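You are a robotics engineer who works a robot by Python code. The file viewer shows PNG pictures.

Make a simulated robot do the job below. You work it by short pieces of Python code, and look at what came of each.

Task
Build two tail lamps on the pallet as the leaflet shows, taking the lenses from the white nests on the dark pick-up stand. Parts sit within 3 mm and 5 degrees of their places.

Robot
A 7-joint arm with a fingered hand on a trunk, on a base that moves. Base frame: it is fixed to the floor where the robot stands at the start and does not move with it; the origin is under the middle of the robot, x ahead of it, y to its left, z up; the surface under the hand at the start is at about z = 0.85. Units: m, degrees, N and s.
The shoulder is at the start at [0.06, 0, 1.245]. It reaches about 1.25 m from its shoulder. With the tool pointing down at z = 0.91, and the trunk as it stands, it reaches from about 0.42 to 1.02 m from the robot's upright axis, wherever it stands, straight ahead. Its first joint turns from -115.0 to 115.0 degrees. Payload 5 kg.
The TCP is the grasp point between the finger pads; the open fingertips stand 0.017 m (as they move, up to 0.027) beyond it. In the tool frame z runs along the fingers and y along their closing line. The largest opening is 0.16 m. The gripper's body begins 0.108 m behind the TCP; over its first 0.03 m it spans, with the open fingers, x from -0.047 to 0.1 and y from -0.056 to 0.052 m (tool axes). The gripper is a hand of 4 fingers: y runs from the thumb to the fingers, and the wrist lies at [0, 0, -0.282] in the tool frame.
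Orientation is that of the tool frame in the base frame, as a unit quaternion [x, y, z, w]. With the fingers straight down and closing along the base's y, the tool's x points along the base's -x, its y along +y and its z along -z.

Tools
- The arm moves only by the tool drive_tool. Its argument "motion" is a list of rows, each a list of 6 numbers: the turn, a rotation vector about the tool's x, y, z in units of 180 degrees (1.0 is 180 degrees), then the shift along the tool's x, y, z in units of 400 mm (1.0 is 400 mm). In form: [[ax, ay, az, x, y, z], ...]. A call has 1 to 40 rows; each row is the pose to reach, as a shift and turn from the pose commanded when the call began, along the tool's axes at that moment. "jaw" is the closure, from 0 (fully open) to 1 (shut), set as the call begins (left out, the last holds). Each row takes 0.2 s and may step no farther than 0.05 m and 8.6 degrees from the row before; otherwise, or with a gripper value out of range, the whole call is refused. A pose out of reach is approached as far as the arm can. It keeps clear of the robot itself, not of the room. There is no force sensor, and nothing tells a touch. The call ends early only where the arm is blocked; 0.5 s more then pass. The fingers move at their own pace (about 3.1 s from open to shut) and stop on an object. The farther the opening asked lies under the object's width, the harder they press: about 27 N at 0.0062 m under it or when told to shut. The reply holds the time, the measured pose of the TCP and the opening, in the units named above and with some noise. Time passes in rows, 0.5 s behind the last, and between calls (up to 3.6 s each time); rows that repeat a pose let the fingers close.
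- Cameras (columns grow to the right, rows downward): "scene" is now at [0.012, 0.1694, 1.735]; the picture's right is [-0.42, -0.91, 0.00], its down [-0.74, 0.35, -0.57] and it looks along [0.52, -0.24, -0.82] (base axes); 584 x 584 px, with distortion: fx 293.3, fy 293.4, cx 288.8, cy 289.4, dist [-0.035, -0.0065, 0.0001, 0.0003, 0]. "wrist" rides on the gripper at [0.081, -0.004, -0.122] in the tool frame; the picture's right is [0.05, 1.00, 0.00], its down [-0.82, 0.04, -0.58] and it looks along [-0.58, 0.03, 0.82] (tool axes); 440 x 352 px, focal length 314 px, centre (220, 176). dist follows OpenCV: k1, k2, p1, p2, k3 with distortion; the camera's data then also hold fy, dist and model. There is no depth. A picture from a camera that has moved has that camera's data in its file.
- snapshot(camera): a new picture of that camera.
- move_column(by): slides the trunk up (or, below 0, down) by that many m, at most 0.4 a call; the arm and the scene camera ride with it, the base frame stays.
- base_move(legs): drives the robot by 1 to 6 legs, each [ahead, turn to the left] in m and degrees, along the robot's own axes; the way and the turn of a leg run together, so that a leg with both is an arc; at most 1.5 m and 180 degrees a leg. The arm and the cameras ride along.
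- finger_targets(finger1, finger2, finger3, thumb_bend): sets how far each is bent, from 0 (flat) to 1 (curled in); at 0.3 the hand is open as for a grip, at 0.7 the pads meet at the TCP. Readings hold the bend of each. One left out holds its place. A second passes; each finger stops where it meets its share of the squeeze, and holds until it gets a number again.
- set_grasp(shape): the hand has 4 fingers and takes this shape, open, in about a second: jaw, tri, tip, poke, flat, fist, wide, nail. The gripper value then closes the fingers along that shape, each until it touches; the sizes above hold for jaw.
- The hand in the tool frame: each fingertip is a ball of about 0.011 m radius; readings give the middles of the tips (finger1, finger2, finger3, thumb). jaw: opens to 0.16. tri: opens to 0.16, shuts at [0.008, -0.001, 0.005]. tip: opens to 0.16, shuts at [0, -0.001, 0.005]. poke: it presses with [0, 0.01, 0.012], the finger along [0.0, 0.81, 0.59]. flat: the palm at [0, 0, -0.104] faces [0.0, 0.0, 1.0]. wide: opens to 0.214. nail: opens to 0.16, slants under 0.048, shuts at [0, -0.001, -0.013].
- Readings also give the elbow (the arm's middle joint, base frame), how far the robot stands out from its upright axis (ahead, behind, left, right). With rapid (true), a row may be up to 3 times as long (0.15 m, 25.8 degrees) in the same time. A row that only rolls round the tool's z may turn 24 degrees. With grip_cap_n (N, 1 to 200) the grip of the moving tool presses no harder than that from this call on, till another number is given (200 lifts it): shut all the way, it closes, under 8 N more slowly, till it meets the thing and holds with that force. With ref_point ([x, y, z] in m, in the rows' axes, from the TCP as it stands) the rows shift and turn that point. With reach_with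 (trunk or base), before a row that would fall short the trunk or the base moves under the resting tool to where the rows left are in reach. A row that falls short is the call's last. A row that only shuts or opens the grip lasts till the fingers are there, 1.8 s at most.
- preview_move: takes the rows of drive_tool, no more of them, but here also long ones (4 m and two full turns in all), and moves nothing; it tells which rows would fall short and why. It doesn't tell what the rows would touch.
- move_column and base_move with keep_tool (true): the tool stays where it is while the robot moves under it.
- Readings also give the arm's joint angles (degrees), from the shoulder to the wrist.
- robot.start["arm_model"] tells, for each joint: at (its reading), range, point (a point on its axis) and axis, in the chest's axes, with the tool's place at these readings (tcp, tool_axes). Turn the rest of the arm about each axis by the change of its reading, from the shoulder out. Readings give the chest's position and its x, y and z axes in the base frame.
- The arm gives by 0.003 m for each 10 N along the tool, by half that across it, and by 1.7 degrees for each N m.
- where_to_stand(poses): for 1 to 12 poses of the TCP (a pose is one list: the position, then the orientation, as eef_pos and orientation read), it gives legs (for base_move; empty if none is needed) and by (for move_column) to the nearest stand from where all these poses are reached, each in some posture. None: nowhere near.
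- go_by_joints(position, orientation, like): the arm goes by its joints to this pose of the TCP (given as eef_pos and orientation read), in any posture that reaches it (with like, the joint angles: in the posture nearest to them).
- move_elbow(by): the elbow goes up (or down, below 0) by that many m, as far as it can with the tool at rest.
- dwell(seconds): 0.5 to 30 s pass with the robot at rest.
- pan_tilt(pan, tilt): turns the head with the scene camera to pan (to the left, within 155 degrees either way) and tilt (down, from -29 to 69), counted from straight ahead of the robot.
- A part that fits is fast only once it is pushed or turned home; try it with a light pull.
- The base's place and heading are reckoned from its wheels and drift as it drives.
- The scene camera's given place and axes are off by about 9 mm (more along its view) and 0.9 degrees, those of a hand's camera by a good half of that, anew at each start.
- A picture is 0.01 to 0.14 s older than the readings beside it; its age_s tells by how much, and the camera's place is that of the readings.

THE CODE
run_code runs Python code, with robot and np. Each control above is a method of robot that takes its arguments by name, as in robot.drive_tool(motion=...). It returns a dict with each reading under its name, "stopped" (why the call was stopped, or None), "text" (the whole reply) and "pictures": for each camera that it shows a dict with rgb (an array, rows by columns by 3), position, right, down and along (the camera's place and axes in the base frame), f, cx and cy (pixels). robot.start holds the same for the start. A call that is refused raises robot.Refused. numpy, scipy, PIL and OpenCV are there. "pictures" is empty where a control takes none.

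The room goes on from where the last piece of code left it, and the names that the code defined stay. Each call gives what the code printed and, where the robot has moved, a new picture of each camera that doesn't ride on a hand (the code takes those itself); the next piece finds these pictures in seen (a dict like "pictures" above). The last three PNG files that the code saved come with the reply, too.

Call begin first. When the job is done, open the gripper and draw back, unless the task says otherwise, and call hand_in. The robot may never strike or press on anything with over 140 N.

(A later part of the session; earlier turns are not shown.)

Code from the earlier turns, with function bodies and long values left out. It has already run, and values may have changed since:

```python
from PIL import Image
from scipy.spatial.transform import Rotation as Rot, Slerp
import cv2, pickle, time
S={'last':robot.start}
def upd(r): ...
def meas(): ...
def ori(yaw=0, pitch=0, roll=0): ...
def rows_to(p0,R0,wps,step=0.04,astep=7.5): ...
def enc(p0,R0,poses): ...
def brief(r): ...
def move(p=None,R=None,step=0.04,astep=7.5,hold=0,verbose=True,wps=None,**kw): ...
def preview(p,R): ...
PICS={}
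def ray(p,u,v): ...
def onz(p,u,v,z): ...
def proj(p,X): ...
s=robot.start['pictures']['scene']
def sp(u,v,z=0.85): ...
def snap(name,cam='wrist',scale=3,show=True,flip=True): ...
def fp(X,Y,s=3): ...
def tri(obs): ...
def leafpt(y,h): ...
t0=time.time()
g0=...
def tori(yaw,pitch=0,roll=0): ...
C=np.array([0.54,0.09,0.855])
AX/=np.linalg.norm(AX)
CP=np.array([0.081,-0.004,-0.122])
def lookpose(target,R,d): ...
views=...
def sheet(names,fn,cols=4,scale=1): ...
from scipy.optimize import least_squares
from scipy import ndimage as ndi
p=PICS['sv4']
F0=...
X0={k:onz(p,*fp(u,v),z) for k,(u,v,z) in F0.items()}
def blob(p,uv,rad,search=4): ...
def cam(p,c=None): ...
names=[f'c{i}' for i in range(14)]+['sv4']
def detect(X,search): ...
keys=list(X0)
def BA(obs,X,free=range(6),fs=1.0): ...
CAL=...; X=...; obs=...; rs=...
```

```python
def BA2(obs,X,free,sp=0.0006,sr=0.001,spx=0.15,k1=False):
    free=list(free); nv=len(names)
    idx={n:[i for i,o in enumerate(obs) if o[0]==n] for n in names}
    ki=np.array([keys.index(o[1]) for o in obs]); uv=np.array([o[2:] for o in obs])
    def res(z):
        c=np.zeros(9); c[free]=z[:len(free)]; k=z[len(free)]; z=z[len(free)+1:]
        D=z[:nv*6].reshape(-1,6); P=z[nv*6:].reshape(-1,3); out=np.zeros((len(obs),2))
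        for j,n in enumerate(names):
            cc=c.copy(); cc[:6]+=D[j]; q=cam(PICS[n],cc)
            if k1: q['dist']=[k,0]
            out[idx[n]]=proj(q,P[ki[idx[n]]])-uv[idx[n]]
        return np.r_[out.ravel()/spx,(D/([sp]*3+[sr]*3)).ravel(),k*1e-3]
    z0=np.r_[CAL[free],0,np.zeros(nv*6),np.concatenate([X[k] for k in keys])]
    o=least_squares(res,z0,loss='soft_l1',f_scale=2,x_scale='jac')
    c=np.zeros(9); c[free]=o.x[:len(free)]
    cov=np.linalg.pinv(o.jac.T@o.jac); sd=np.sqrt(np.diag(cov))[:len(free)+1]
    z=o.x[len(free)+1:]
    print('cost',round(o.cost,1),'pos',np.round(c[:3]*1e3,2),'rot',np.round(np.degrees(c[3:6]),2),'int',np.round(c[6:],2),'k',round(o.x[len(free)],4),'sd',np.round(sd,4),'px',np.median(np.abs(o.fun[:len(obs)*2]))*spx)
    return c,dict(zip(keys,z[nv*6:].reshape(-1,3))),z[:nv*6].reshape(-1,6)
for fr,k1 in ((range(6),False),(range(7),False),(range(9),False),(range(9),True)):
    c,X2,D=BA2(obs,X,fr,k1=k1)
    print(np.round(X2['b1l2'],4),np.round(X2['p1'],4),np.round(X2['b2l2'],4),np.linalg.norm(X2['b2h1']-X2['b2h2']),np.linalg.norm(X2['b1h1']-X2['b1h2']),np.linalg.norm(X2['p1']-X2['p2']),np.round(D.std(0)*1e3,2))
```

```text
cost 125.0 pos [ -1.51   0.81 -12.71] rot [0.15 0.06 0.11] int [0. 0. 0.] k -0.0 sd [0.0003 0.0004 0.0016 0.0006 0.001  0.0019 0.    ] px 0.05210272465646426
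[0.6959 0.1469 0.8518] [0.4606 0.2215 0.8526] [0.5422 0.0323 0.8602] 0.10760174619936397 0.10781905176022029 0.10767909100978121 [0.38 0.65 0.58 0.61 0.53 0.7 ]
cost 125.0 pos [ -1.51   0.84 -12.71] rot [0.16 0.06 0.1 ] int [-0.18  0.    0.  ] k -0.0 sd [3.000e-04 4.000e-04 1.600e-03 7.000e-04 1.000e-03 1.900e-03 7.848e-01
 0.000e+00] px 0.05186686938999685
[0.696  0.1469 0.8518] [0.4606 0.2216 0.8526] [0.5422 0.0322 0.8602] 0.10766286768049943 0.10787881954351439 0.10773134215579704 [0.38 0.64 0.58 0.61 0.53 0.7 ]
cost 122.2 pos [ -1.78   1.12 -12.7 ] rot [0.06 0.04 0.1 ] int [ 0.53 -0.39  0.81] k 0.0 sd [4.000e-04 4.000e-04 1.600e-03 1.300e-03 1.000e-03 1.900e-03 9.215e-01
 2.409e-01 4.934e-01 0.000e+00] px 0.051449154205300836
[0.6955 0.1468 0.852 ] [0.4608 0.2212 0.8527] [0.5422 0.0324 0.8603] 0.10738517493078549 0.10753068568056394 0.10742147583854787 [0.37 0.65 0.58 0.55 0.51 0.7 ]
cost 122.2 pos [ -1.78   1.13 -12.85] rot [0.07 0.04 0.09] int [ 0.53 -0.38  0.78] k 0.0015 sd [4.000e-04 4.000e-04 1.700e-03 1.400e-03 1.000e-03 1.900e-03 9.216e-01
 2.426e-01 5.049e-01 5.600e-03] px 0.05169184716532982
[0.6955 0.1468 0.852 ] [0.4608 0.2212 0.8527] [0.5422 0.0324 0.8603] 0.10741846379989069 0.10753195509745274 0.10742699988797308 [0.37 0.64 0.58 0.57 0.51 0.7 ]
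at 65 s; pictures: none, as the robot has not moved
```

```python
CAL,X,D=BA2(obs,X,range(6))
def pnp(p,X,ks=None,search=4):
    q=cam(p); ob=[]
    for k in (ks or X):
        x=X[k]; dist=(x-q['position'])@q['along']
        b=blob(q,proj(q,x)[0],0.0022*q['f']/dist,search)
        if b is not None: ob.append((x,b))
    P=np.array([o[0] for o in ob]); uv=np.array([o[1] for o in ob])
    def res(d):
        c=CAL.copy(); c[:6]+=d
        return np.r_[(proj(cam(p,c),P)-uv).ravel()/0.1,d/([.002]*3+[.002]*3)]
    o=least_squares(res,np.zeros(6),loss='soft_l1',x_scale='jac'); c=CAL.copy(); c[:6]+=o.x
    q2=cam(p,c)
    def tcp(q): # nominal point at the TCP
        return q['position']+0.16*q['along']
    return tcp(q2)-tcp(q),len(ob)
R=ori(-90,0); P=np.array([0.54,0.13,0.93])
move(P,R)
seq=[(0,0,0),(0,0,0),(.5,0,0),(1,0,0),(1.5,0,0),(2,0,0),(1.5,0,0),(1,0,0),(0,0,0),(0,.5,0),(0,1,0),(0,2,0),(0,1,0),(0,0,0),(0,0,-1),(0,0,-2),(0,0,-10),(0,0,0),(0,0,10),(0,0,0)]
for d in seq:
    r=move(P+np.array(d)/1e3,R,verbose=False); p=snap('t',show=False)
    e,n_=pnp(p,X); m=(meas()[0]-P)*1e3
    print(d,'meas',np.round(m,1),'vis-meas',np.round(e*1e3,2),'true-cmd',np.round(m+e*1e3-d,2),n_,r['joint angles'])
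```

```text
cost 125.0 pos [ -1.51   0.81 -12.71] rot [0.15 0.06 0.11] int [0. 0. 0.] k -0.0 sd [0.0003 0.0004 0.0016 0.0006 0.001  0.0019 0.    ] px 0.05210272465646426
t=66.1 pos=[0.539, 0.1316, 0.9313] yaw/pitch/roll=[-89.9, -0.5, 0.0] w=0.16 stopped=None j=[-10.9, 33.6, 4.8, 128.3, -7.4, 18.2, 22.0] err mm [-1.   1.6  1.3]
(0, 0, 0) meas [-1.2  2.   1.2] vis-meas [-0.82  0.16  0.01] true-cmd [-2.02  2.16  1.21] 6 [-11.3, 33.6, 4.5, 128.4, -7.5, 18.1, 22.2]
(0, 0, 0) meas [-1.   1.8  0.7] vis-meas [-0.74  0.19 -0.08] true-cmd [-1.74  1.99  0.62] 6 [-11.3, 33.6, 4.5, 128.4, -7.5, 18.0, 22.2]
(0.5, 0, 0) meas [-1.   1.7 -0.2] vis-meas [-0.06 -0.37 -0.05] true-cmd [-1.56  1.33 -0.25] 6 [-11.3, 33.7, 4.5, 128.4, -7.5, 17.9, 22.2]
(1, 0, 0) meas [-0.2  0.7 -1.5] vis-meas [ 0.07 -0.79 -1.23] true-cmd [-1.13 -0.09 -2.73] 6 [-11.2, 33.8, 4.5, 128.2, -7.5, 18.0, 22.1]
(1.5, 0, 0) meas [ 1.  -0.4  0.3] vis-meas [-0.76  1.27 -0.86] true-cmd [-1.26  0.87 -0.56] 6 [-11.1, 33.7, 4.5, 128.1, -7.5, 18.2, 22.1]
(2, 0, 0) meas [ 2.  -0.1 -0.9] vis-meas [-0.77 -0.31 -1.7 ] true-cmd [-0.77 -0.41 -2.6 ] 6 [-11.2, 33.9, 4.5, 128.1, -7.5, 18.1, 22.1]
(1.5, 0, 0) meas [1.6 1.5 0.7] vis-meas [-0.39 -0.18 -0.22] true-cmd [-0.29  1.32  0.48] 6 [-11.3, 33.7, 4.5, 128.2, -7.5, 18.1, 22.1]
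(1, 0, 0) meas [ 1.5 -0.2  1. ] vis-meas [ 0.79  1.41 -1.13] true-cmd [ 1.29  1.21 -0.13] 6 [-11.1, 33.7, 4.5, 128.2, -7.5, 18.1, 22.0]
(0, 0, 0) meas [1.1 0.5 0.1] vis-meas [0.14 0.09 0.36] true-cmd [1.24 0.59 0.46] 6 [-11.2, 33.7, 4.5, 128.3, -7.5, 18.0, 22.1]
(0, 0.5, 0) meas [-1.1  0.9  0. ] vis-meas [ 0.9  -0.64  0.95] true-cmd [-0.2  -0.24  0.95] 6 [-11.3, 33.7, 4.5, 128.4, -7.5, 18.0, 22.2]
(0, 1, 0) meas [-1.   0.8  0. ] vis-meas [ 0.83 -0.67  0.9 ] true-cmd [-0.17 -0.87  0.9 ] 6 [-11.3, 33.7, 4.5, 128.4, -7.5, 18.0, 22.2]
(0, 2, 0) meas [-1.   2.6 -0.8] vis-meas [ 0.2  -1.55  0.89] true-cmd [-0.8  -0.95  0.09] 6 [-11.6, 33.7, 4.4, 128.4, -7.5, 17.9, 22.3]
(0, 1, 0) meas [-0.1  1.3 -0.4] vis-meas [0.4  0.29 0.27] true-cmd [ 0.3   0.59 -0.13] 6 [-11.3, 33.7, 4.5, 128.4, -7.5, 17.9, 22.2]
(0, 0, 0) meas [-1.2 -0.4 -0.3] vis-meas [ 1.5  -1.26  0.72] true-cmd [ 0.3  -1.66  0.42] 6 [-11.1, 33.7, 4.5, 128.5, -7.5, 17.9, 22.0]
(0, 0, -1) meas [-1.3 -0.3 -0.4] vis-meas [ 1.19 -1.21  0.66] true-cmd [-0.11 -1.51  1.26] 6 [-11.1, 33.7, 4.5, 128.4, -7.5, 17.9, 22.0]
(0, 0, -2) meas [-0.3 -0.4 -1.6] vis-meas [0.63 0.25 0.65] true-cmd [ 0.33 -0.15  1.05] 6 [-11.2, 33.9, 4.4, 128.4, -7.5, 17.7, 22.1]
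(0, 0, -10) meas [ 0.4  0.2 -9. ] vis-meas [-0.71 -0.33 -0.94] true-cmd [-0.31 -0.13  0.06] 6 [-11.4, 34.8, 4.2, 128.2, -7.6, 17.0, 22.2]
(0, 0, 0) meas [-1.1  1.8  1.6] vis-meas [-0.01 -0.62 -0.46] true-cmd [-1.11  1.18  1.14] 6 [-11.4, 33.5, 4.4, 128.5, -7.4, 18.0, 22.1]
(0, 0, 10) meas [-0.3  3.5 10.1] vis-meas [-0.88 -1.72 -0.6 ] true-cmd [-1.18  1.78 -0.5 ] 6 [-11.2, 32.4, 4.7, 128.6, -7.2, 19.0, 22.0]
(0, 0, 0) meas [-1.2 -0.7 -0.2] vis-meas [ 0.52  0.57 -0.93] true-cmd [-0.68 -0.13 -1.13] 6 [-11.2, 33.6, 4.4, 128.6, -7.4, 17.8, 21.9]
at 76 s; pictures: scene
```

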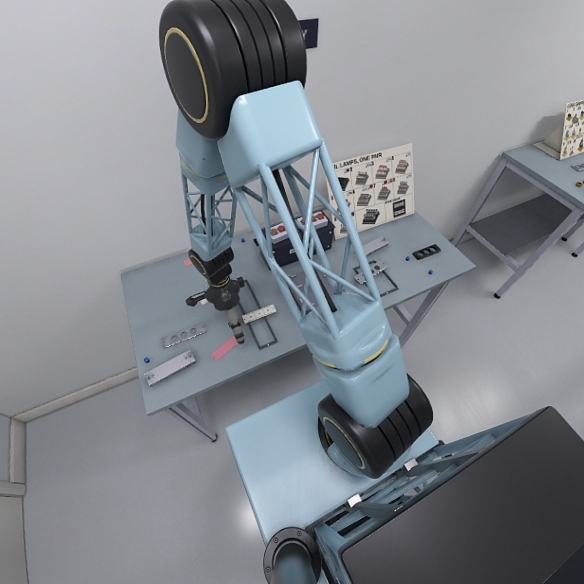

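```python
def probe(d,**kw):
    r=move(P+np.array(d)/1e3,R,verbose=False,**kw); p=snap('t',show=False)
    e,n_=pnp(p,X); m=(meas()[0]-P)*1e3
    print(d,'meas-cmd',np.round(m-d,1),'true-cmd',np.round(m+e*1e3-d,2),r['time_s'],r['chest position'])
print('zero moves')
for i in range(4): probe((0,0,0))
print('same path')
for i in range(5):
    move(P+[0,0,0.015],R,verbose=False); probe((0,0,0))
print('same path, slow')
for i in range(5):
    move(P+[0,0,0.015],R,verbose=False); probe((0,0,0),step=0.002,hold=3)
print('descent')
for z in range(14,-12,-2): probe((0,0,z))
```

```text
zero moves
(0, 0, 0) meas-cmd [-2.3 -0.5  0.2] true-cmd [-2.39 -0.74  0.93] 76.3 [0.0005, -0.0008, 1.2439]
(0, 0, 0) meas-cmd [-2.2 -0.6  0.2] true-cmd [-2.26 -0.94  0.77] 76.6 [0.0006, -0.0008, 1.2439]
(0, 0, 0) meas-cmd [-2.2 -0.6  0.2] true-cmd [-2.27 -0.95  0.8 ] 76.9 [0.0006, -0.0008, 1.244]
(0, 0, 0) meas-cmd [-2.3 -0.6  0.2] true-cmd [-2.39 -1.03  0.7 ] 77.2 [0.0006, -0.0009, 1.244]
same path
(0, 0, 0) meas-cmd [-1.3  0.9  0.8] true-cmd [-1.28  1.19 -0.54] 78.5 [0.0001, -0.0011, 1.244]
(0, 0, 0) meas-cmd [-1.1  0.8  0.3] true-cmd [-0.68  2.07 -0.81] 79.7 [-0.0005, -0.0001, 1.2446]
(0, 0, 0) meas-cmd [-0.1  1.  -2.8] true-cmd [ 0.26  1.3  -2.83] 80.9 [0.0004, -0.0003, 1.2452]
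(0, 0, 0) meas-cmd [-0.4 -0.3 -0.6] true-cmd [-0.91 -1.35 -0.3 ] 82.3 [0.0004, -0.0003, 1.2452]
(0, 0, 0) meas-cmd [-0.4  2.2 -0.5] true-cmd [-0.17  2.03 -1.35] 83.7 [0.0002, 0.0004, 1.2458]
same path, slow
(0, 0, 0) meas-cmd [-0.4  0.9  0.8] true-cmd [-1.66  0.66  0.75] 86.5 [0.0004, 0.0003, 1.246]
(0, 0, 0) meas-cmd [-1.   0.3 -0.5] true-cmd [-2.26  0.05 -0.79] 89.4 [0.0004, 0.0004, 1.246]
(0, 0, 0) meas-cmd [-1.8  1.2  0.7] true-cmd [-3.    1.17  0.85] 92.5 [0.0004, 0.0004, 1.246]
(0, 0, 0) meas-cmd [-0.7  0.3 -1.1] true-cmd [-0.69 -0.69 -1.14] 95.4 [0.0005, 0.0004, 1.246]
(0, 0, 0) meas-cmd [-1.   0.9 -1. ] true-cmd [-0.63 -0.02 -1.18] 98.3 [0.0005, 0.0004, 1.246]
descent
(0, 0, 14) meas-cmd [ 1.4  0.5 -0.4] true-cmd [ 1.69  0.28 -0.11] 99.0 [0.0008, 0.0004, 1.2459]
(0, 0, 12) meas-cmd [-1.3  0.1 -0.1] true-cmd [-1.98 -0.38 -0.28] 99.6 [0.0003, 0.0003, 1.246]
(0, 0, 10) meas-cmd [-1.2  0.7  0.3] true-cmd [-1.73  0.42  0.23] 100.1 [0.0006, 0.0004, 1.246]
(0, 0, 8) meas-cmd [-0.8  0.5  0.3] true-cmd [-1.68 -0.01 -0.02] 100.7 [0.0004, 0.0004, 1.246]
(0, 0, 6) meas-cmd [-0.1  1.1  1.2] true-cmd [-0.99  1.8   0.49] 101.3 [0.0004, 0.0004, 1.246]
(0, 0, 4) meas-cmd [-0.2  1.6  0.5] true-cmd [-0.35  1.12  0.79] 101.9 [0.0005, 0.0004, 1.246]
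(0, 0, 2) meas-cmd [-1.8  0.7  1. ] true-cmd [-2.23  0.88  0.85] 102.3 [0.0005, 0.0004, 1.246]
(0, 0, 0) meas-cmd [-0.9  0.4 -0.7] true-cmd [-1.65  0.07 -0.52] 102.9 [0.0003, 0.0004, 1.246]
(0, 0, -2) meas-cmd [-1.   0.7  0.8] true-cmd [-1.16 -0.25  0.56] 103.6 [0.0004, 0.0004, 1.246]
(0, 0, -4) meas-cmd [-0.7  0.8  0.4] true-cmd [-0.68  0.84  0.15] 104.2 [0.0006, 0.0004, 1.246]
(0, 0, -6) meas-cmd [-0.8  2.2  2. ] true-cmd [-2.27  1.34  1.63] 104.6 [0.0005, 0.0004, 1.246]
(0, 0, -8) meas-cmd [ 1.5  1.1 -0.4] true-cmd [1.02 1.82 0.14] 105.2 [0.0005, 0.0004, 1.246]
(0, 0, -10) meas-cmd [ 1.5  0.8 -0.6] true-cmd [ 0.85  0.42 -0.57] 105.7 [0.0006, 0.0004, 1.246]
at 106 s; pictures: scene
```

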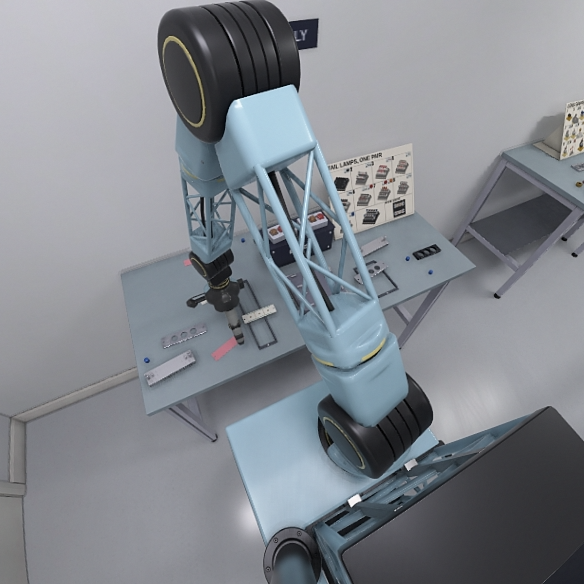

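```python
def true_():
    p=snap('t',show=False); e,n_=pnp(p,X); return np.round((meas()[0]+e-P)*1e3,2)
move(P+[0,0,0.01],R,verbose=False); print('start',true_())
for by in (-0.002,-0.002,-0.004,-0.001,-0.0005,0.005,0.0045):
    r=upd(robot.move_column(by=by)); print('col',by,true_(),r['chest position'],r['time_s'],r['stopped'])
print('zero row'); r=upd(robot.drive_tool(motion=[[0]*6])); print(true_())
print('small steps')
for i in range(1,9):
    d=np.array([0.25*i,0,10]); move(P+d/1e3,R,verbose=False); print(d,true_(),S['last']['time_s'])
for i in range(1,9):
    d=np.array([2,0.25*i,10]); move(P+d/1e3,R,verbose=False); print(d,true_(),S['last']['time_s'])
```

```text
start [-3.46  1.3  10.19]
col -0.002 [-2.31  1.68  8.44] [0.0005, 0.0004, 1.246] 106.9 None
col -0.002 [-1.76  0.38  5.54] [-0.0009, 0.0001, 1.242] 107.7 None
col -0.004 [-1.44  1.46  1.79] [0.0008, -0.0001, 1.2398] 108.3 None
col -0.001 [-1.36 -0.24  2.75] [-0.0008, -0.0005, 1.2353] 109.0 None
col -0.0005 [-1.19 -0.1   2.33] [-0.0009, -0.0005, 1.2354] 109.7 None
col 0.005 [-1.43  0.71  5.33] [0.0001, -0.0007, 1.2394] 110.5 None
col 0.0045 [-0.43 -0.09 10.75] [0.0005, 0.0001, 1.2441] 111.2 None
zero row
[-0.56 -0.12 11.32]
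small steps
[ 0.25  0.   10.  ] [-0.97 -1.49 10.09] 111.8
[ 0.5  0.  10. ] [-0.88 -1.42 10.26] 112.1
[ 0.75  0.   10.  ] [-0.87 -1.41 10.29] 112.4
[ 1.  0. 10.] [-1.37  1.99 10.14] 112.9
[ 1.25  0.   10.  ] [ 0.11 -0.99  9.99] 113.3
[ 1.5  0.  10. ] [-0.39 -0.62 10.52] 113.9
[ 1.75  0.   10.  ] [-0.25 -0.49 10.37] 114.2
[ 2.  0. 10.] [-0.07 -0.51 10.  ] 114.5
[ 2.    0.25 10.  ] [-0.1  -0.41 10.13] 114.8
[ 2.   0.5 10. ] [ 0.72  0.52 11.32] 115.2
[ 2.    0.75 10.  ] [ 0.62  0.61 11.15] 115.5
[ 2.  1. 10.] [ 0.73  0.51 11.19] 115.8
[ 2.    1.25 10.  ] [ 0.15  0.17 11.09] 116.3
[ 2.   1.5 10. ] [ 0.29  0.17 11.23] 116.6
[ 2.    1.75 10.  ] [ 0.26  0.17 11.3 ] 116.9
[ 2.  2. 10.] [1.96 1.01 9.15] 117.3
at 117 s; pictures: scene
```

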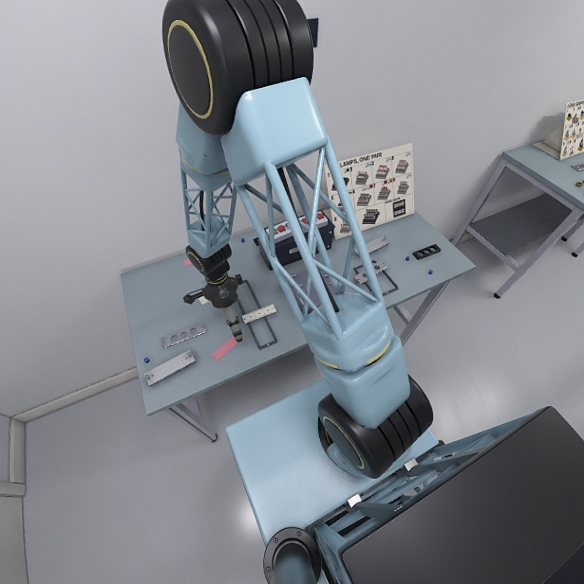

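```python
# nominal camera in tool frame from many pictures
Ms=[];ps=[]
for n_ in [f'n{i}' for i in range(8)]+[f'c{i}' for i in range(14)]:
    p=PICS[n_]; tp,tR=p['tool']; M=Rot.from_matrix(np.stack([p['right'],p['down'],p['along']],1))
    Ms.append((tR.inv()*M).as_quat()); ps.append(tR.inv().apply(p['position']-tp))
print(np.round(np.array(ps)*1e3,1)); RCN=Rot.from_quat(Ms).mean(); print(RCN.as_matrix().T, np.degrees((RCN.inv()*Rot.from_quat(Ms)).as_rotvec()).std(0))
PCN=np.median(ps,0)
def pnp2(p,X,search=4):
    q=cam(p); ob=[]
    for k in X:
        x=X[k]; dist=(x-q['position'])@q['along']
        b=blob(q,proj(q,x)[0],0.0022*q['f']/dist,search)
        if b is not None: ob.append((x,b))
    Pw=np.array([o[0] for o in ob]); uv=np.array([o[1] for o in ob])
    def res(d):
        c=CAL.copy(); c[:6]+=d
        return np.r_[(proj(cam(p,c),Pw)-uv).ravel()/0.1,d/([.003]*3+[.003]*3)]
    o=least_squares(res,np.zeros(6),loss='soft_l1',x_scale='jac')
    q2=cam(p,np.r_[o.x,0,0,0]); M=Rot.from_matrix(np.stack([q2['right'],q2['down'],q2['along']],1))
    Rt=M*RCN.inv(); return q2['position']-Rt.apply(PCN),Rt,uv[2]
def true_():
    p=snap('t',show=False); t,Rt,uv=pnp2(p,X)
    M=Rot.from_matrix(np.stack([p['right'],p['down'],p['along']],1))*RCN.inv()
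    return f"true {np.round((t-P)*1e3,2)} rot {np.round(np.degrees((Rt*R.inv()).as_rotvec()),2)} px {np.round(uv,2)} picread {np.round((p['position']-M.apply(PCN)-P)*1e3,1)} read {np.round((meas()[0]-P)*1e3,1)}"
for i in range(4):
    move(P+[0,0,0.02],R,verbose=False);move(P+[0,0,0.01],R,verbose=False); print('start',true_())
for by in (-0.002,-0.002,-0.004,-0.001,-0.0005,0.005,0.0045):
    r=upd(robot.move_column(by=by)); print('col',by,true_())
for i in range(0,9):
    d=np.array([0.25*i,0,10]); move(P+d/1e3,R,verbose=False); print(d,true_())
```

```text
[[  80.3   -2.6 -120.6]
 [  80.3   -2.6 -120.5]
 [  80.3   -2.6 -120.5]
 [  80.3   -2.6 -120.5]
 [  80.3   -2.6 -120.5]
 [  80.3   -2.6 -120.5]
 [  80.3   -2.6 -120.5]
 [  80.3   -2.6 -120.5]
 [  82.    -4.  -121.5]
 [  80.6   -4.4 -122. ]
 [  81.7   -5.9 -121.7]
 [  80.    -4.5 -121.3]
 [  81.1   -3.9 -121.3]
 [  80.8   -4.1 -121.5]
 [  80.8   -3.8 -123.6]
 [  80.3   -4.3 -121. ]
 [  80.3   -5.6 -121.4]
 [  78.9   -5.3 -120.9]
 [  82.    -3.7 -123.6]
 [  81.6   -3.4 -120.8]
 [  80.6   -4.4 -121.7]
 [  80.5   -2.9 -121.6]]
[[ 5.14772399e-02  9.98674013e-01 -5.56822593e-04]
 [-8.15386966e-01  4.17076583e-02 -5.77411956e-01]
 [-5.76623091e-01  3.01775996e-02  8.16452769e-01]] [0.05970284 0.08742259 0.07271561]
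start true [-3.53  0.96 11.17] rot [ 0.22 -0.02  0.05] px [221.35 209.59] picread [-2.   1.6 11.4] read [-3.   0.9 10.9]
start true [-3.01  2.   10.04] rot [0.11 0.1  0.03] px [221.01 211.06] picread [-3.3  1.6 10.4] read [-2.9  2.1  9. ]
start true [-3.16  1.77  9.98] rot [ 0.26 -0.02  0.07] px [220.96 211.19] picread [-2.9  1.6 10.4] read [-2.   0.9 10.7]
start true [-2.9   2.04 11.85] rot [ 0.4  -0.09  0.07] px [220.57 210.44] picread [-2.9  2.4 12.7] read [-2.3  2.1 10.8]
col -0.002 true [-3.23  1.75 10.23] rot [ 0.43 -0.2   0.05] px [220.75 211.38] picread [-3.7  2.1 10.7] read [-2.3  2.1  9.6]
col -0.002 true [-3.05  2.04  8.2 ] rot [ 0.23 -0.2   0.04] px [220.63 212.59] picread [-2.3  3.2  7.2] read [-3.   2.   6.8]
col -0.004 true [-2.96  2.29  4.03] rot [ 0.15 -0.12  0.01] px [220.75 215.85] picread [-3.5  3.3  4.2] read [-2.6  2.6  2.4]
col -0.001 true [-2.66  2.45  2.64] rot [ 0.29 -0.08  0.04] px [220.21 217.51] picread [-3.6  3.1  1.6] read [-1.6  2.1  1.5]
col -0.0005 true [-2.74  2.23  2.83] rot [ 0.4  -0.09  0.06] px [220.37 217.41] picread [-3.7  3.   1.8] read [-1.7  2.   1.7]
col 0.005 true [-2.59  1.92  7.45] rot [ 0.37 -0.07  0.05] px [220.16 213.53] picread [-2.6  2.6  7.1] read [-0.9  1.9  7.3]
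col 0.0045 true [-2.59  2.16 11.36] rot [ 0.32 -0.12  0.04] px [220.08 210.54] picread [-2.5  3.1 11.1] read [-1.9  1.4 11.3]
[ 0.  0. 10.] true [-2.76  2.22 11.83] rot [ 0.39 -0.11  0.09] px [220.2  210.55] picread [-2.7  3.2 11.4] read [-2.1  1.5 11.7]
[ 0.25  0.   10.  ] true [-3.03  1.86 11.1 ] rot [0.09 0.01 0.03] px [220.92 210.03] picread [-3.4  1.4 10.9] read [-2.6  1.  10.3]
[ 0.5  0.  10. ] true [-2.98  1.84 11.23] rot [0.1  0.   0.04] px [220.83 209.91] picread [-3.3  1.5 10.9] read [-2.5  1.1 10.3]
[ 0.75  0.   10.  ] true [-1.9   1.3  11.43] rot [ 0.23 -0.1   0.02] px [219.48 209.57] picread [-1.3  2.7 10.2] read [-0.1  1.1 11. ]
[ 1.  0. 10.] true [-2.03  1.36 11.4 ] rot [ 0.22 -0.1   0.01] px [219.69 209.55] picread [-1.4  2.8 10.2] read [-0.2  1.2 11. ]
[ 1.25  0.   10.  ] true [-2.06  1.36 11.49] rot [ 0.24 -0.08  0.02] px [219.69 209.54] picread [-1.5  2.8 10.2] read [-0.2  1.2 11. ]
[ 1.5  0.  10. ] true [-2.09  1.29 11.5 ] rot [ 0.26 -0.1   0.02] px [219.7  209.52] picread [-1.5  2.7 10.2] read [-0.2  1.2 11. ]
[ 1.75  0.   10.  ] true [-1.74  1.35 12.27] rot [0.32 0.02 0.03] px [219.59 209.3 ] picread [-2.5  2.2 13.7] read [-1.2  0.7 11.4]
[ 2.  0. 10.] true [-1.69  1.6  12.07] rot [0.15 0.05 0.04] px [219.58 209.32] picread [-2.5  2.2 13.7] read [-1.1  0.7 11.4]
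at 131 s; pictures: scene
```

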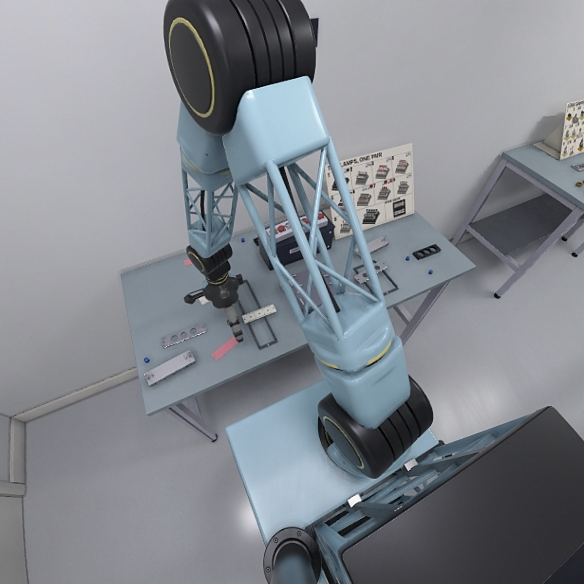

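```python
PCN=np.array([0.0808,-0.0042,-0.1217])
move([0.50,0.17,0.98],ori(-90,0))
r=upd(robot.set_grasp(shape='nail')); print(r['text']); snap('g0',show=False)
def grip(j,n=1,**kw):
    r=upd(robot.drive_tool(motion=[[0]*6]*n,jaw=float(j),**kw)); return r
nm=['g0']
for j in (0.5,0.65,0.72,0.78,0.85,0.92,1.0):
    r=grip(j,3); print(j,r['width'],r['bend'],r['fingertips'],r['time_s']); snap(f'g{j}',show=False); nm.append(f'g{j}')
sheet(nm,'sheet.png')
```

```text
t=131.4 pos=[0.4973, 0.1697, 0.982] yaw/pitch/roll=[-90.0, -0.2, 0.3] w=0.16 stopped=None j=[-16.2, 25.8, 5.7, 132.4, -6.7, 21.7, 27.6] err mm [-2.7 -0.3  2. ]
time_s: 132.3
eef_pos: [0.4976, 0.1697, 0.9817]
orientation: [0.707, 0.707, 0.003, 0.0]
width: 0.16
shape: nail
bend: [0.03, 0.3, 0.03, 0.27]
fingertips: [[0.03, 0.1233, -0.0133], [0.0003, 0.0897, 0.0061], [-0.0303, 0.123, -0.0131], [0.0004, -0.0931, 0.0042]]
joint angles: [-15.9, 25.9, 6.0, 132.2, -6.6, 21.9, 27.4]
elbow: [0.305, 0.0755, 1.6729]
trunk travel left (down, up): [-0.6, 0.39]
robot x, y, heading: [0.0017, -0.0004, 0.2]
stands out: [0.635, 0.31, 0.35, 0.35]
chest position: [0.0003, 0.0001, 1.2441]
chest axes: [[1.0, 0.0, -0.0001], [0.0, 1.0, -0.0001], [0.0001, 0.0001, 1.0]]
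head pan, tilt: [-25.1, 55.1]
0.5 0.0797 [0.02, 0.5, 0.02, 0.5] [[0.0299, 0.124, -0.0144], [0.0, 0.0499, 0.006], [-0.03, 0.1247, -0.0144], [0.0001, -0.0528, 0.004]] 134.9
0.65 0.0539 [0.01, 0.59, 0.01, 0.46] [[0.0305, 0.1251, -0.0149], [-0.0005, 0.038, -0.0063], [-0.0306, 0.1245, -0.015], [-0.0006, -0.0401, -0.0082]] 136.5
0.72 0.0473 [0.02, 0.63, 0.02, 0.47] [[0.0305, 0.1251, -0.0149], [-0.0011, 0.0322, -0.0124], [-0.0306, 0.1245, -0.015], [0.0001, -0.0346, -0.0141]] 137.9
0.78 0.0352 [0.01, 0.66, 0.01, 0.51] [[0.0305, 0.1251, -0.0149], [0.0004, 0.0278, -0.0121], [-0.0306, 0.1245, -0.015], [-0.0006, -0.0305, -0.0138]] 139.1
0.85 0.023 [0.01, 0.7, 0.01, 0.54] [[0.0305, 0.1251, -0.0149], [-0.0007, 0.0221, -0.0119], [-0.0306, 0.1245, -0.015], [-0.0001, -0.0253, -0.0145]] 140.5
0.92 0.0114 [0.02, 0.72, 0.02, 0.58] [[0.0296, 0.1236, -0.0148], [0.0005, 0.0157, -0.0113], [-0.0298, 0.1235, -0.015], [0.0002, -0.019, -0.0139]] 141.9
1.0 0.0 [0.12, 0.76, 0.12, 0.86] [[0.03, 0.1133, -0.0057], [-0.0002, 0.0067, -0.0128], [-0.0301, 0.1132, -0.0061], [0.0001, -0.0097, -0.0156]] 143.4
at 143 s; pictures: scene, sheet.png
```

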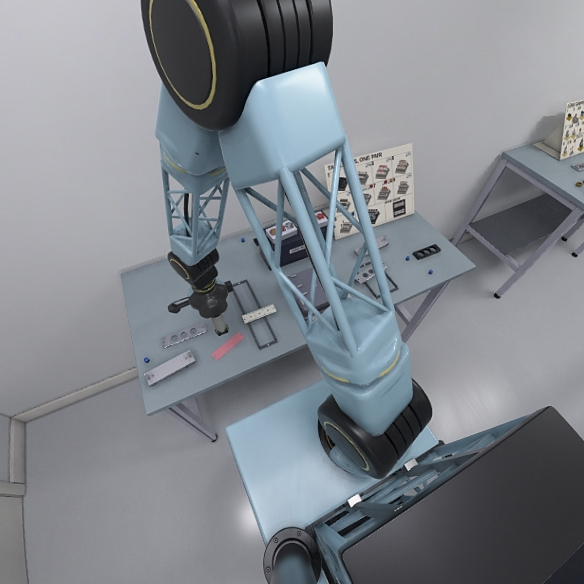

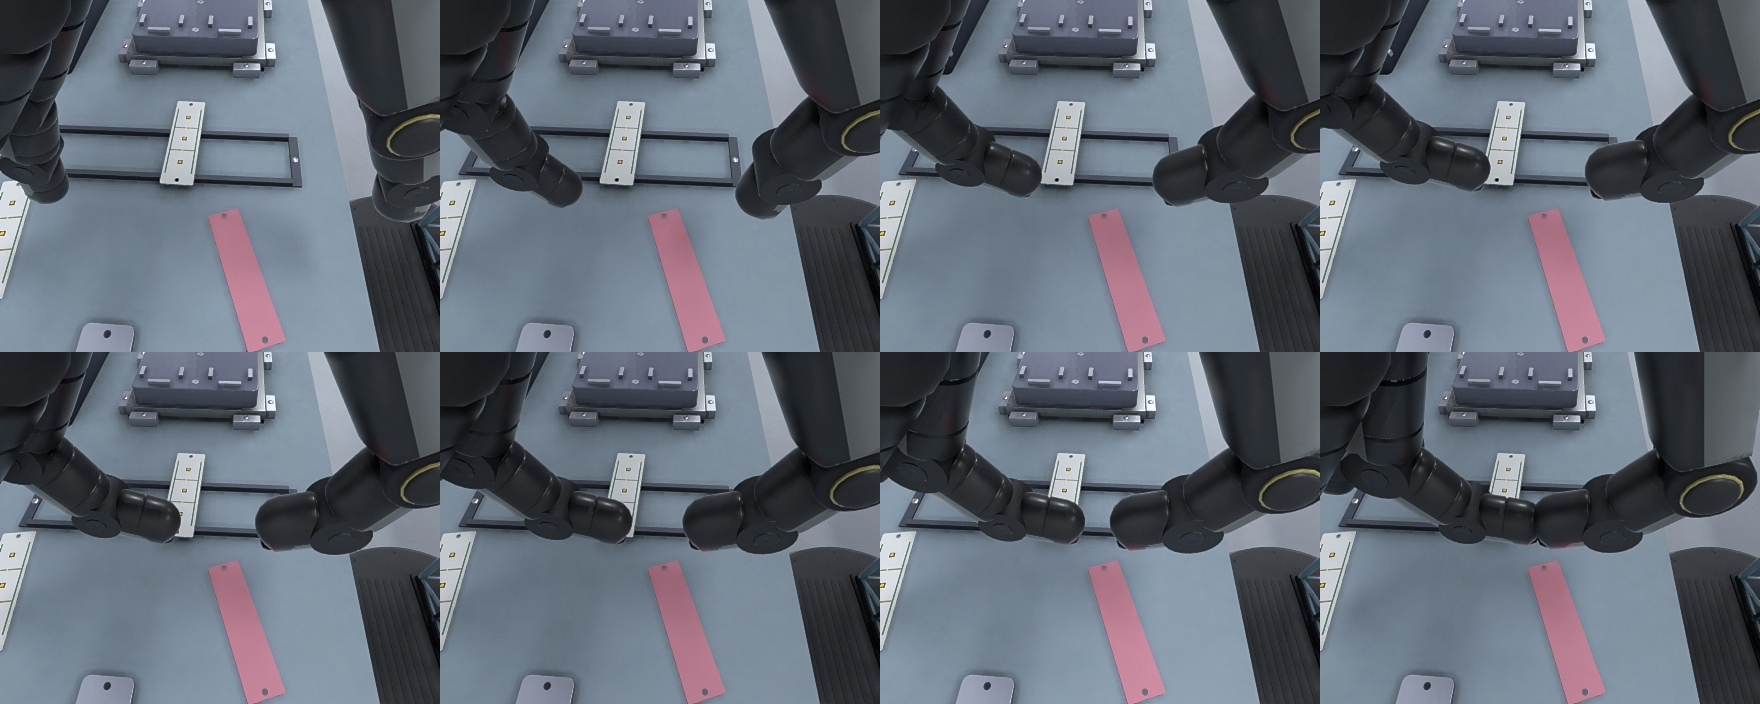

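```python
def T(*o):  # triangulate from flipped x3 coordinates
    Xp,e=tri([(cam(PICS[n]),*fp(u,v)) for n,u,v in o]); return np.round(Xp,4),e
def Z(n,u,v,z): return np.round(onz(cam(PICS[n]),*fp(u,v),z),4)
print('stand top BL',T(('sv7',677,525),('sv8',436,502)))
print('stand top FL',T(('sv7',950,669),('sv8',383,821),('sv3',341,24)))
print('stand top FR',Z('sv8',1294,876,0.97))
print('stand top BR',Z('sv7',965,159,0.97))
print('stand bot',Z('sv7',680,668,.85),Z('sv7',877,783,.85),Z('sv3',437,220,.85),Z('sv3',1035,243,.85))
print('holder',T(('sv7',588,591),('sv8',524,496)),T(('sv7',687,442),('sv8',744,488)))
print('cap',T(('sv7',476,626),('sv8',440,429),('sv6',1004,488)))
print('pad',T(('sv7',284,913),('sv6',712,513)),Z('sv6',497,497,.851))
print('table back',Z('sv6',300,408,.85),Z('sv6',1000,436,.85),Z('sv8',600,373,.85),Z('sv7',430,575,.85))
print('lens',T(('sv7',888,460),('sv8',528,648)),T(('sv7',918,400),('sv8',635,643)),T(('sv7',946,345),('sv8',741,637)))
print('wall base', Z('sv5',300,392,0), Z('sv5',300,350,0.08))
Image.fromarray(PICS['g0.78']['rgb'][::-1,::-1][100:240,100:340]).resize((1440,840),Image.BICUBIC).save('a.png')
print(np.round(onz(s,130,383,0),3),np.round(onz(s,30,421,0),3))
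```

```text
stand top BL (array([ 0.8171, -0.0814,  0.9711]), [[-0.4, -0.4], [-0.1, 0.5]])
stand top FL (array([ 0.7068, -0.0815,  0.9694]), [[-0.3, -0.8], [-1.1, 0.1], [0.5, 0.8]])
stand top FR [ 0.7053 -0.3602  0.97  ]
stand top BR [ 0.8174 -0.3624  0.97  ]
stand bot [ 0.8159 -0.0844  0.85  ] [ 0.7113 -0.0841  0.85  ] [ 0.7084 -0.0853  0.85  ] [ 0.706  -0.3591  0.85  ]
holder (array([ 0.8728, -0.0906,  0.8604]), [[-0.6, -0.6], [-0.1, 0.9]]) (array([ 0.8817, -0.1978,  0.8623]), [[-0.7, -0.7], [-0.1, 1.1]])
cap (array([ 0.9077, -0.0437,  0.8603]), [[0.3, -1.0], [0.0, 0.6], [-1.0, -0.2]])
pad (array([0.8952, 0.1006, 0.8469]), [[0.4, -0.3], [-0.4, -0.1]]) [0.8967 0.2098 0.851 ]
table back [0.9521 0.3259 0.85  ] [ 0.9511 -0.05    0.85  ] [ 0.9498 -0.1209  0.85  ] [ 0.9526 -0.0593  0.85  ]
lens (array([ 0.757 , -0.126 ,  1.0031]), [[-1.1, -0.8], [-0.2, 1.6]]) (array([ 0.76  , -0.158 ,  1.0033]), [[-1.0, -0.8], [-0.2, 1.5]]) (array([ 0.7629, -0.1897,  1.0042]), [[-0.7, -0.6], [-0.1, 1.2]])
wall base [0.956 0.872 0.   ] [0.9835 0.8447 0.08  ]
[ 0.894  0.805 -0.   ] [0.907 1.378 0.   ]
at 143 s; pictures: a.png
```

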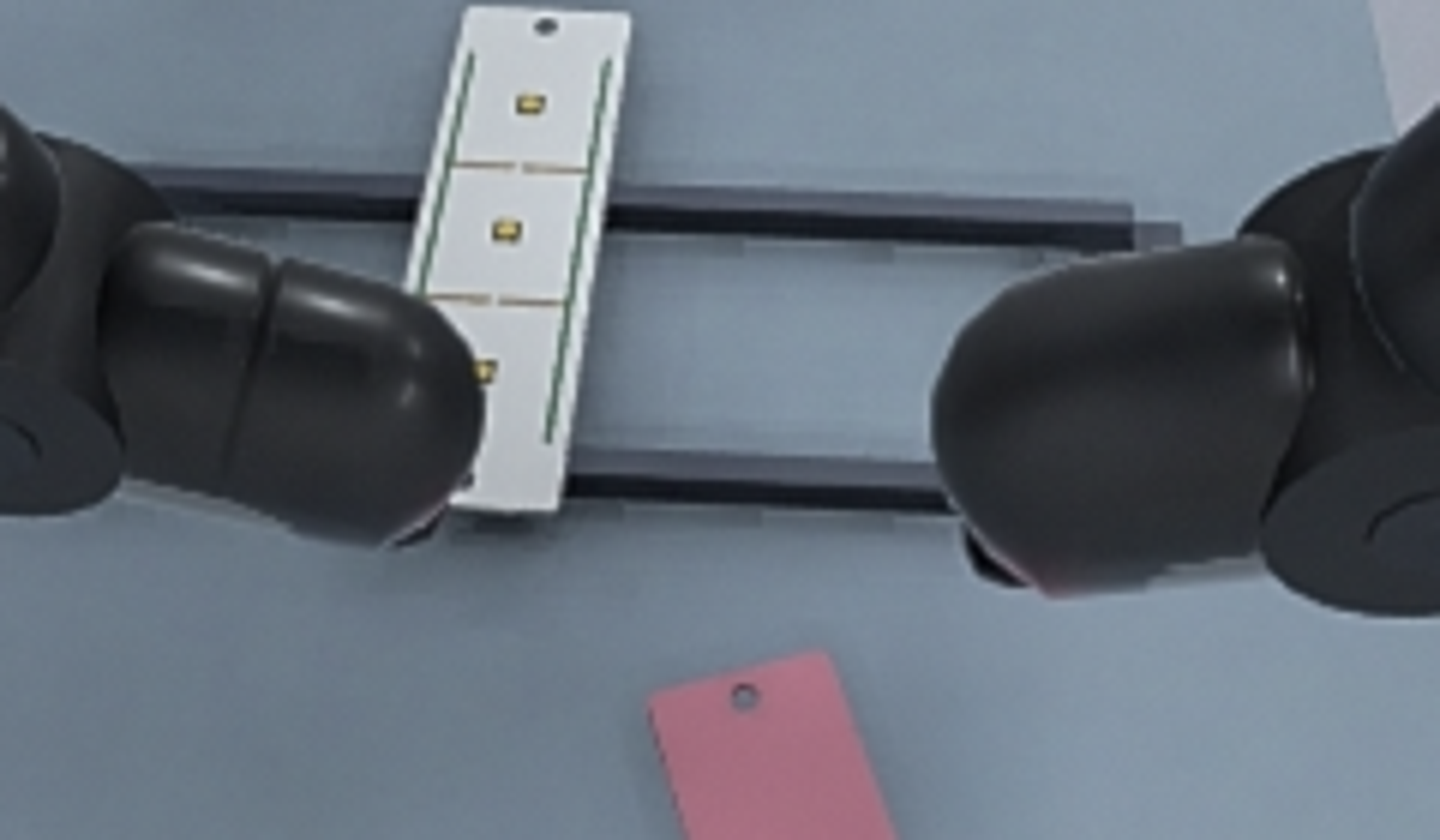

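```python
move([0.50,0.17,1.02])
upd(robot.set_grasp(shape='jaw')); grip(0)
C=np.array([0.555,-0.21,0.885])
for i,(y,pi,ro,d) in enumerate([(-90,0,0,0.27),(-90,-30,0,0.26),(0,-10,0,0.27),(-45,-20,0,0.27),(-90,10,0,0.30)]):
    R=ori(y,pi,ro); P=lookpose(C,R,d)
    move(P+[0,0,0.03],R,verbose=False); r=move(P,R,hold=3); snap(f'pl{i}',show=i<3)
```

```text
t=144.3 pos=[0.4979, 0.1684, 1.0234] yaw/pitch/roll=[-90.0, -0.2, 0.2] w=0.0 stopped=None j=[-14.7, 21.1, 7.2, 131.9, -5.3, 27.0, 26.1] err mm [-2.1 -1.6  3.4]
t=148.4 pos=[0.5485, -0.1316, 0.9814] yaw/pitch/roll=[-90.0, 0.1, -0.1] w=0.1589 stopped=None j=[18.7, 28.2, 4.4, 126.9, -5.1, 25.0, -10.2] err mm [-2.4  3.6 -1.9]
t=150.8 pos=[0.5493, -0.1937, 0.9983] yaw/pitch/roll=[-89.8, -30.1, 0.1] w=0.1589 stopped=None j=[48.6, 37.5, 17.7, 114.5, 19.4, 48.1, -48.4] err mm [-1.9  1.6  0.7]
t=154.8 pos=[0.4963, -0.2125, 0.9963] yaw/pitch/roll=[0.1, -10.3, 0.1] w=0.1589 stopped=None j=[42.7, 30.7, 22.6, 123.6, -23.8, 39.9, -92.2] err mm [-2.1  1.6  1.5]
t=157.6 pos=[0.5239, -0.1857, 1.0042] yaw/pitch/roll=[-45.0, -19.8, 0.0] w=0.1589 stopped=None j=[40.2, 34.6, 18.2, 115.1, -4.0, 50.3, -65.3] err mm [-2.3  1.2  1.2]
t=160.5 pos=[0.5476, -0.0964, 0.9918] yaw/pitch/roll=[-89.9, 9.8, 0.1] w=0.1589 stopped=None j=[1.8, 26.7, -4.5, 129.4, -19.2, 24.2, 11.7] err mm [-2.4  1.5  1.9]
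at 161 s; pictures: scene, pl0.png, pl1.png, pl2.png
```

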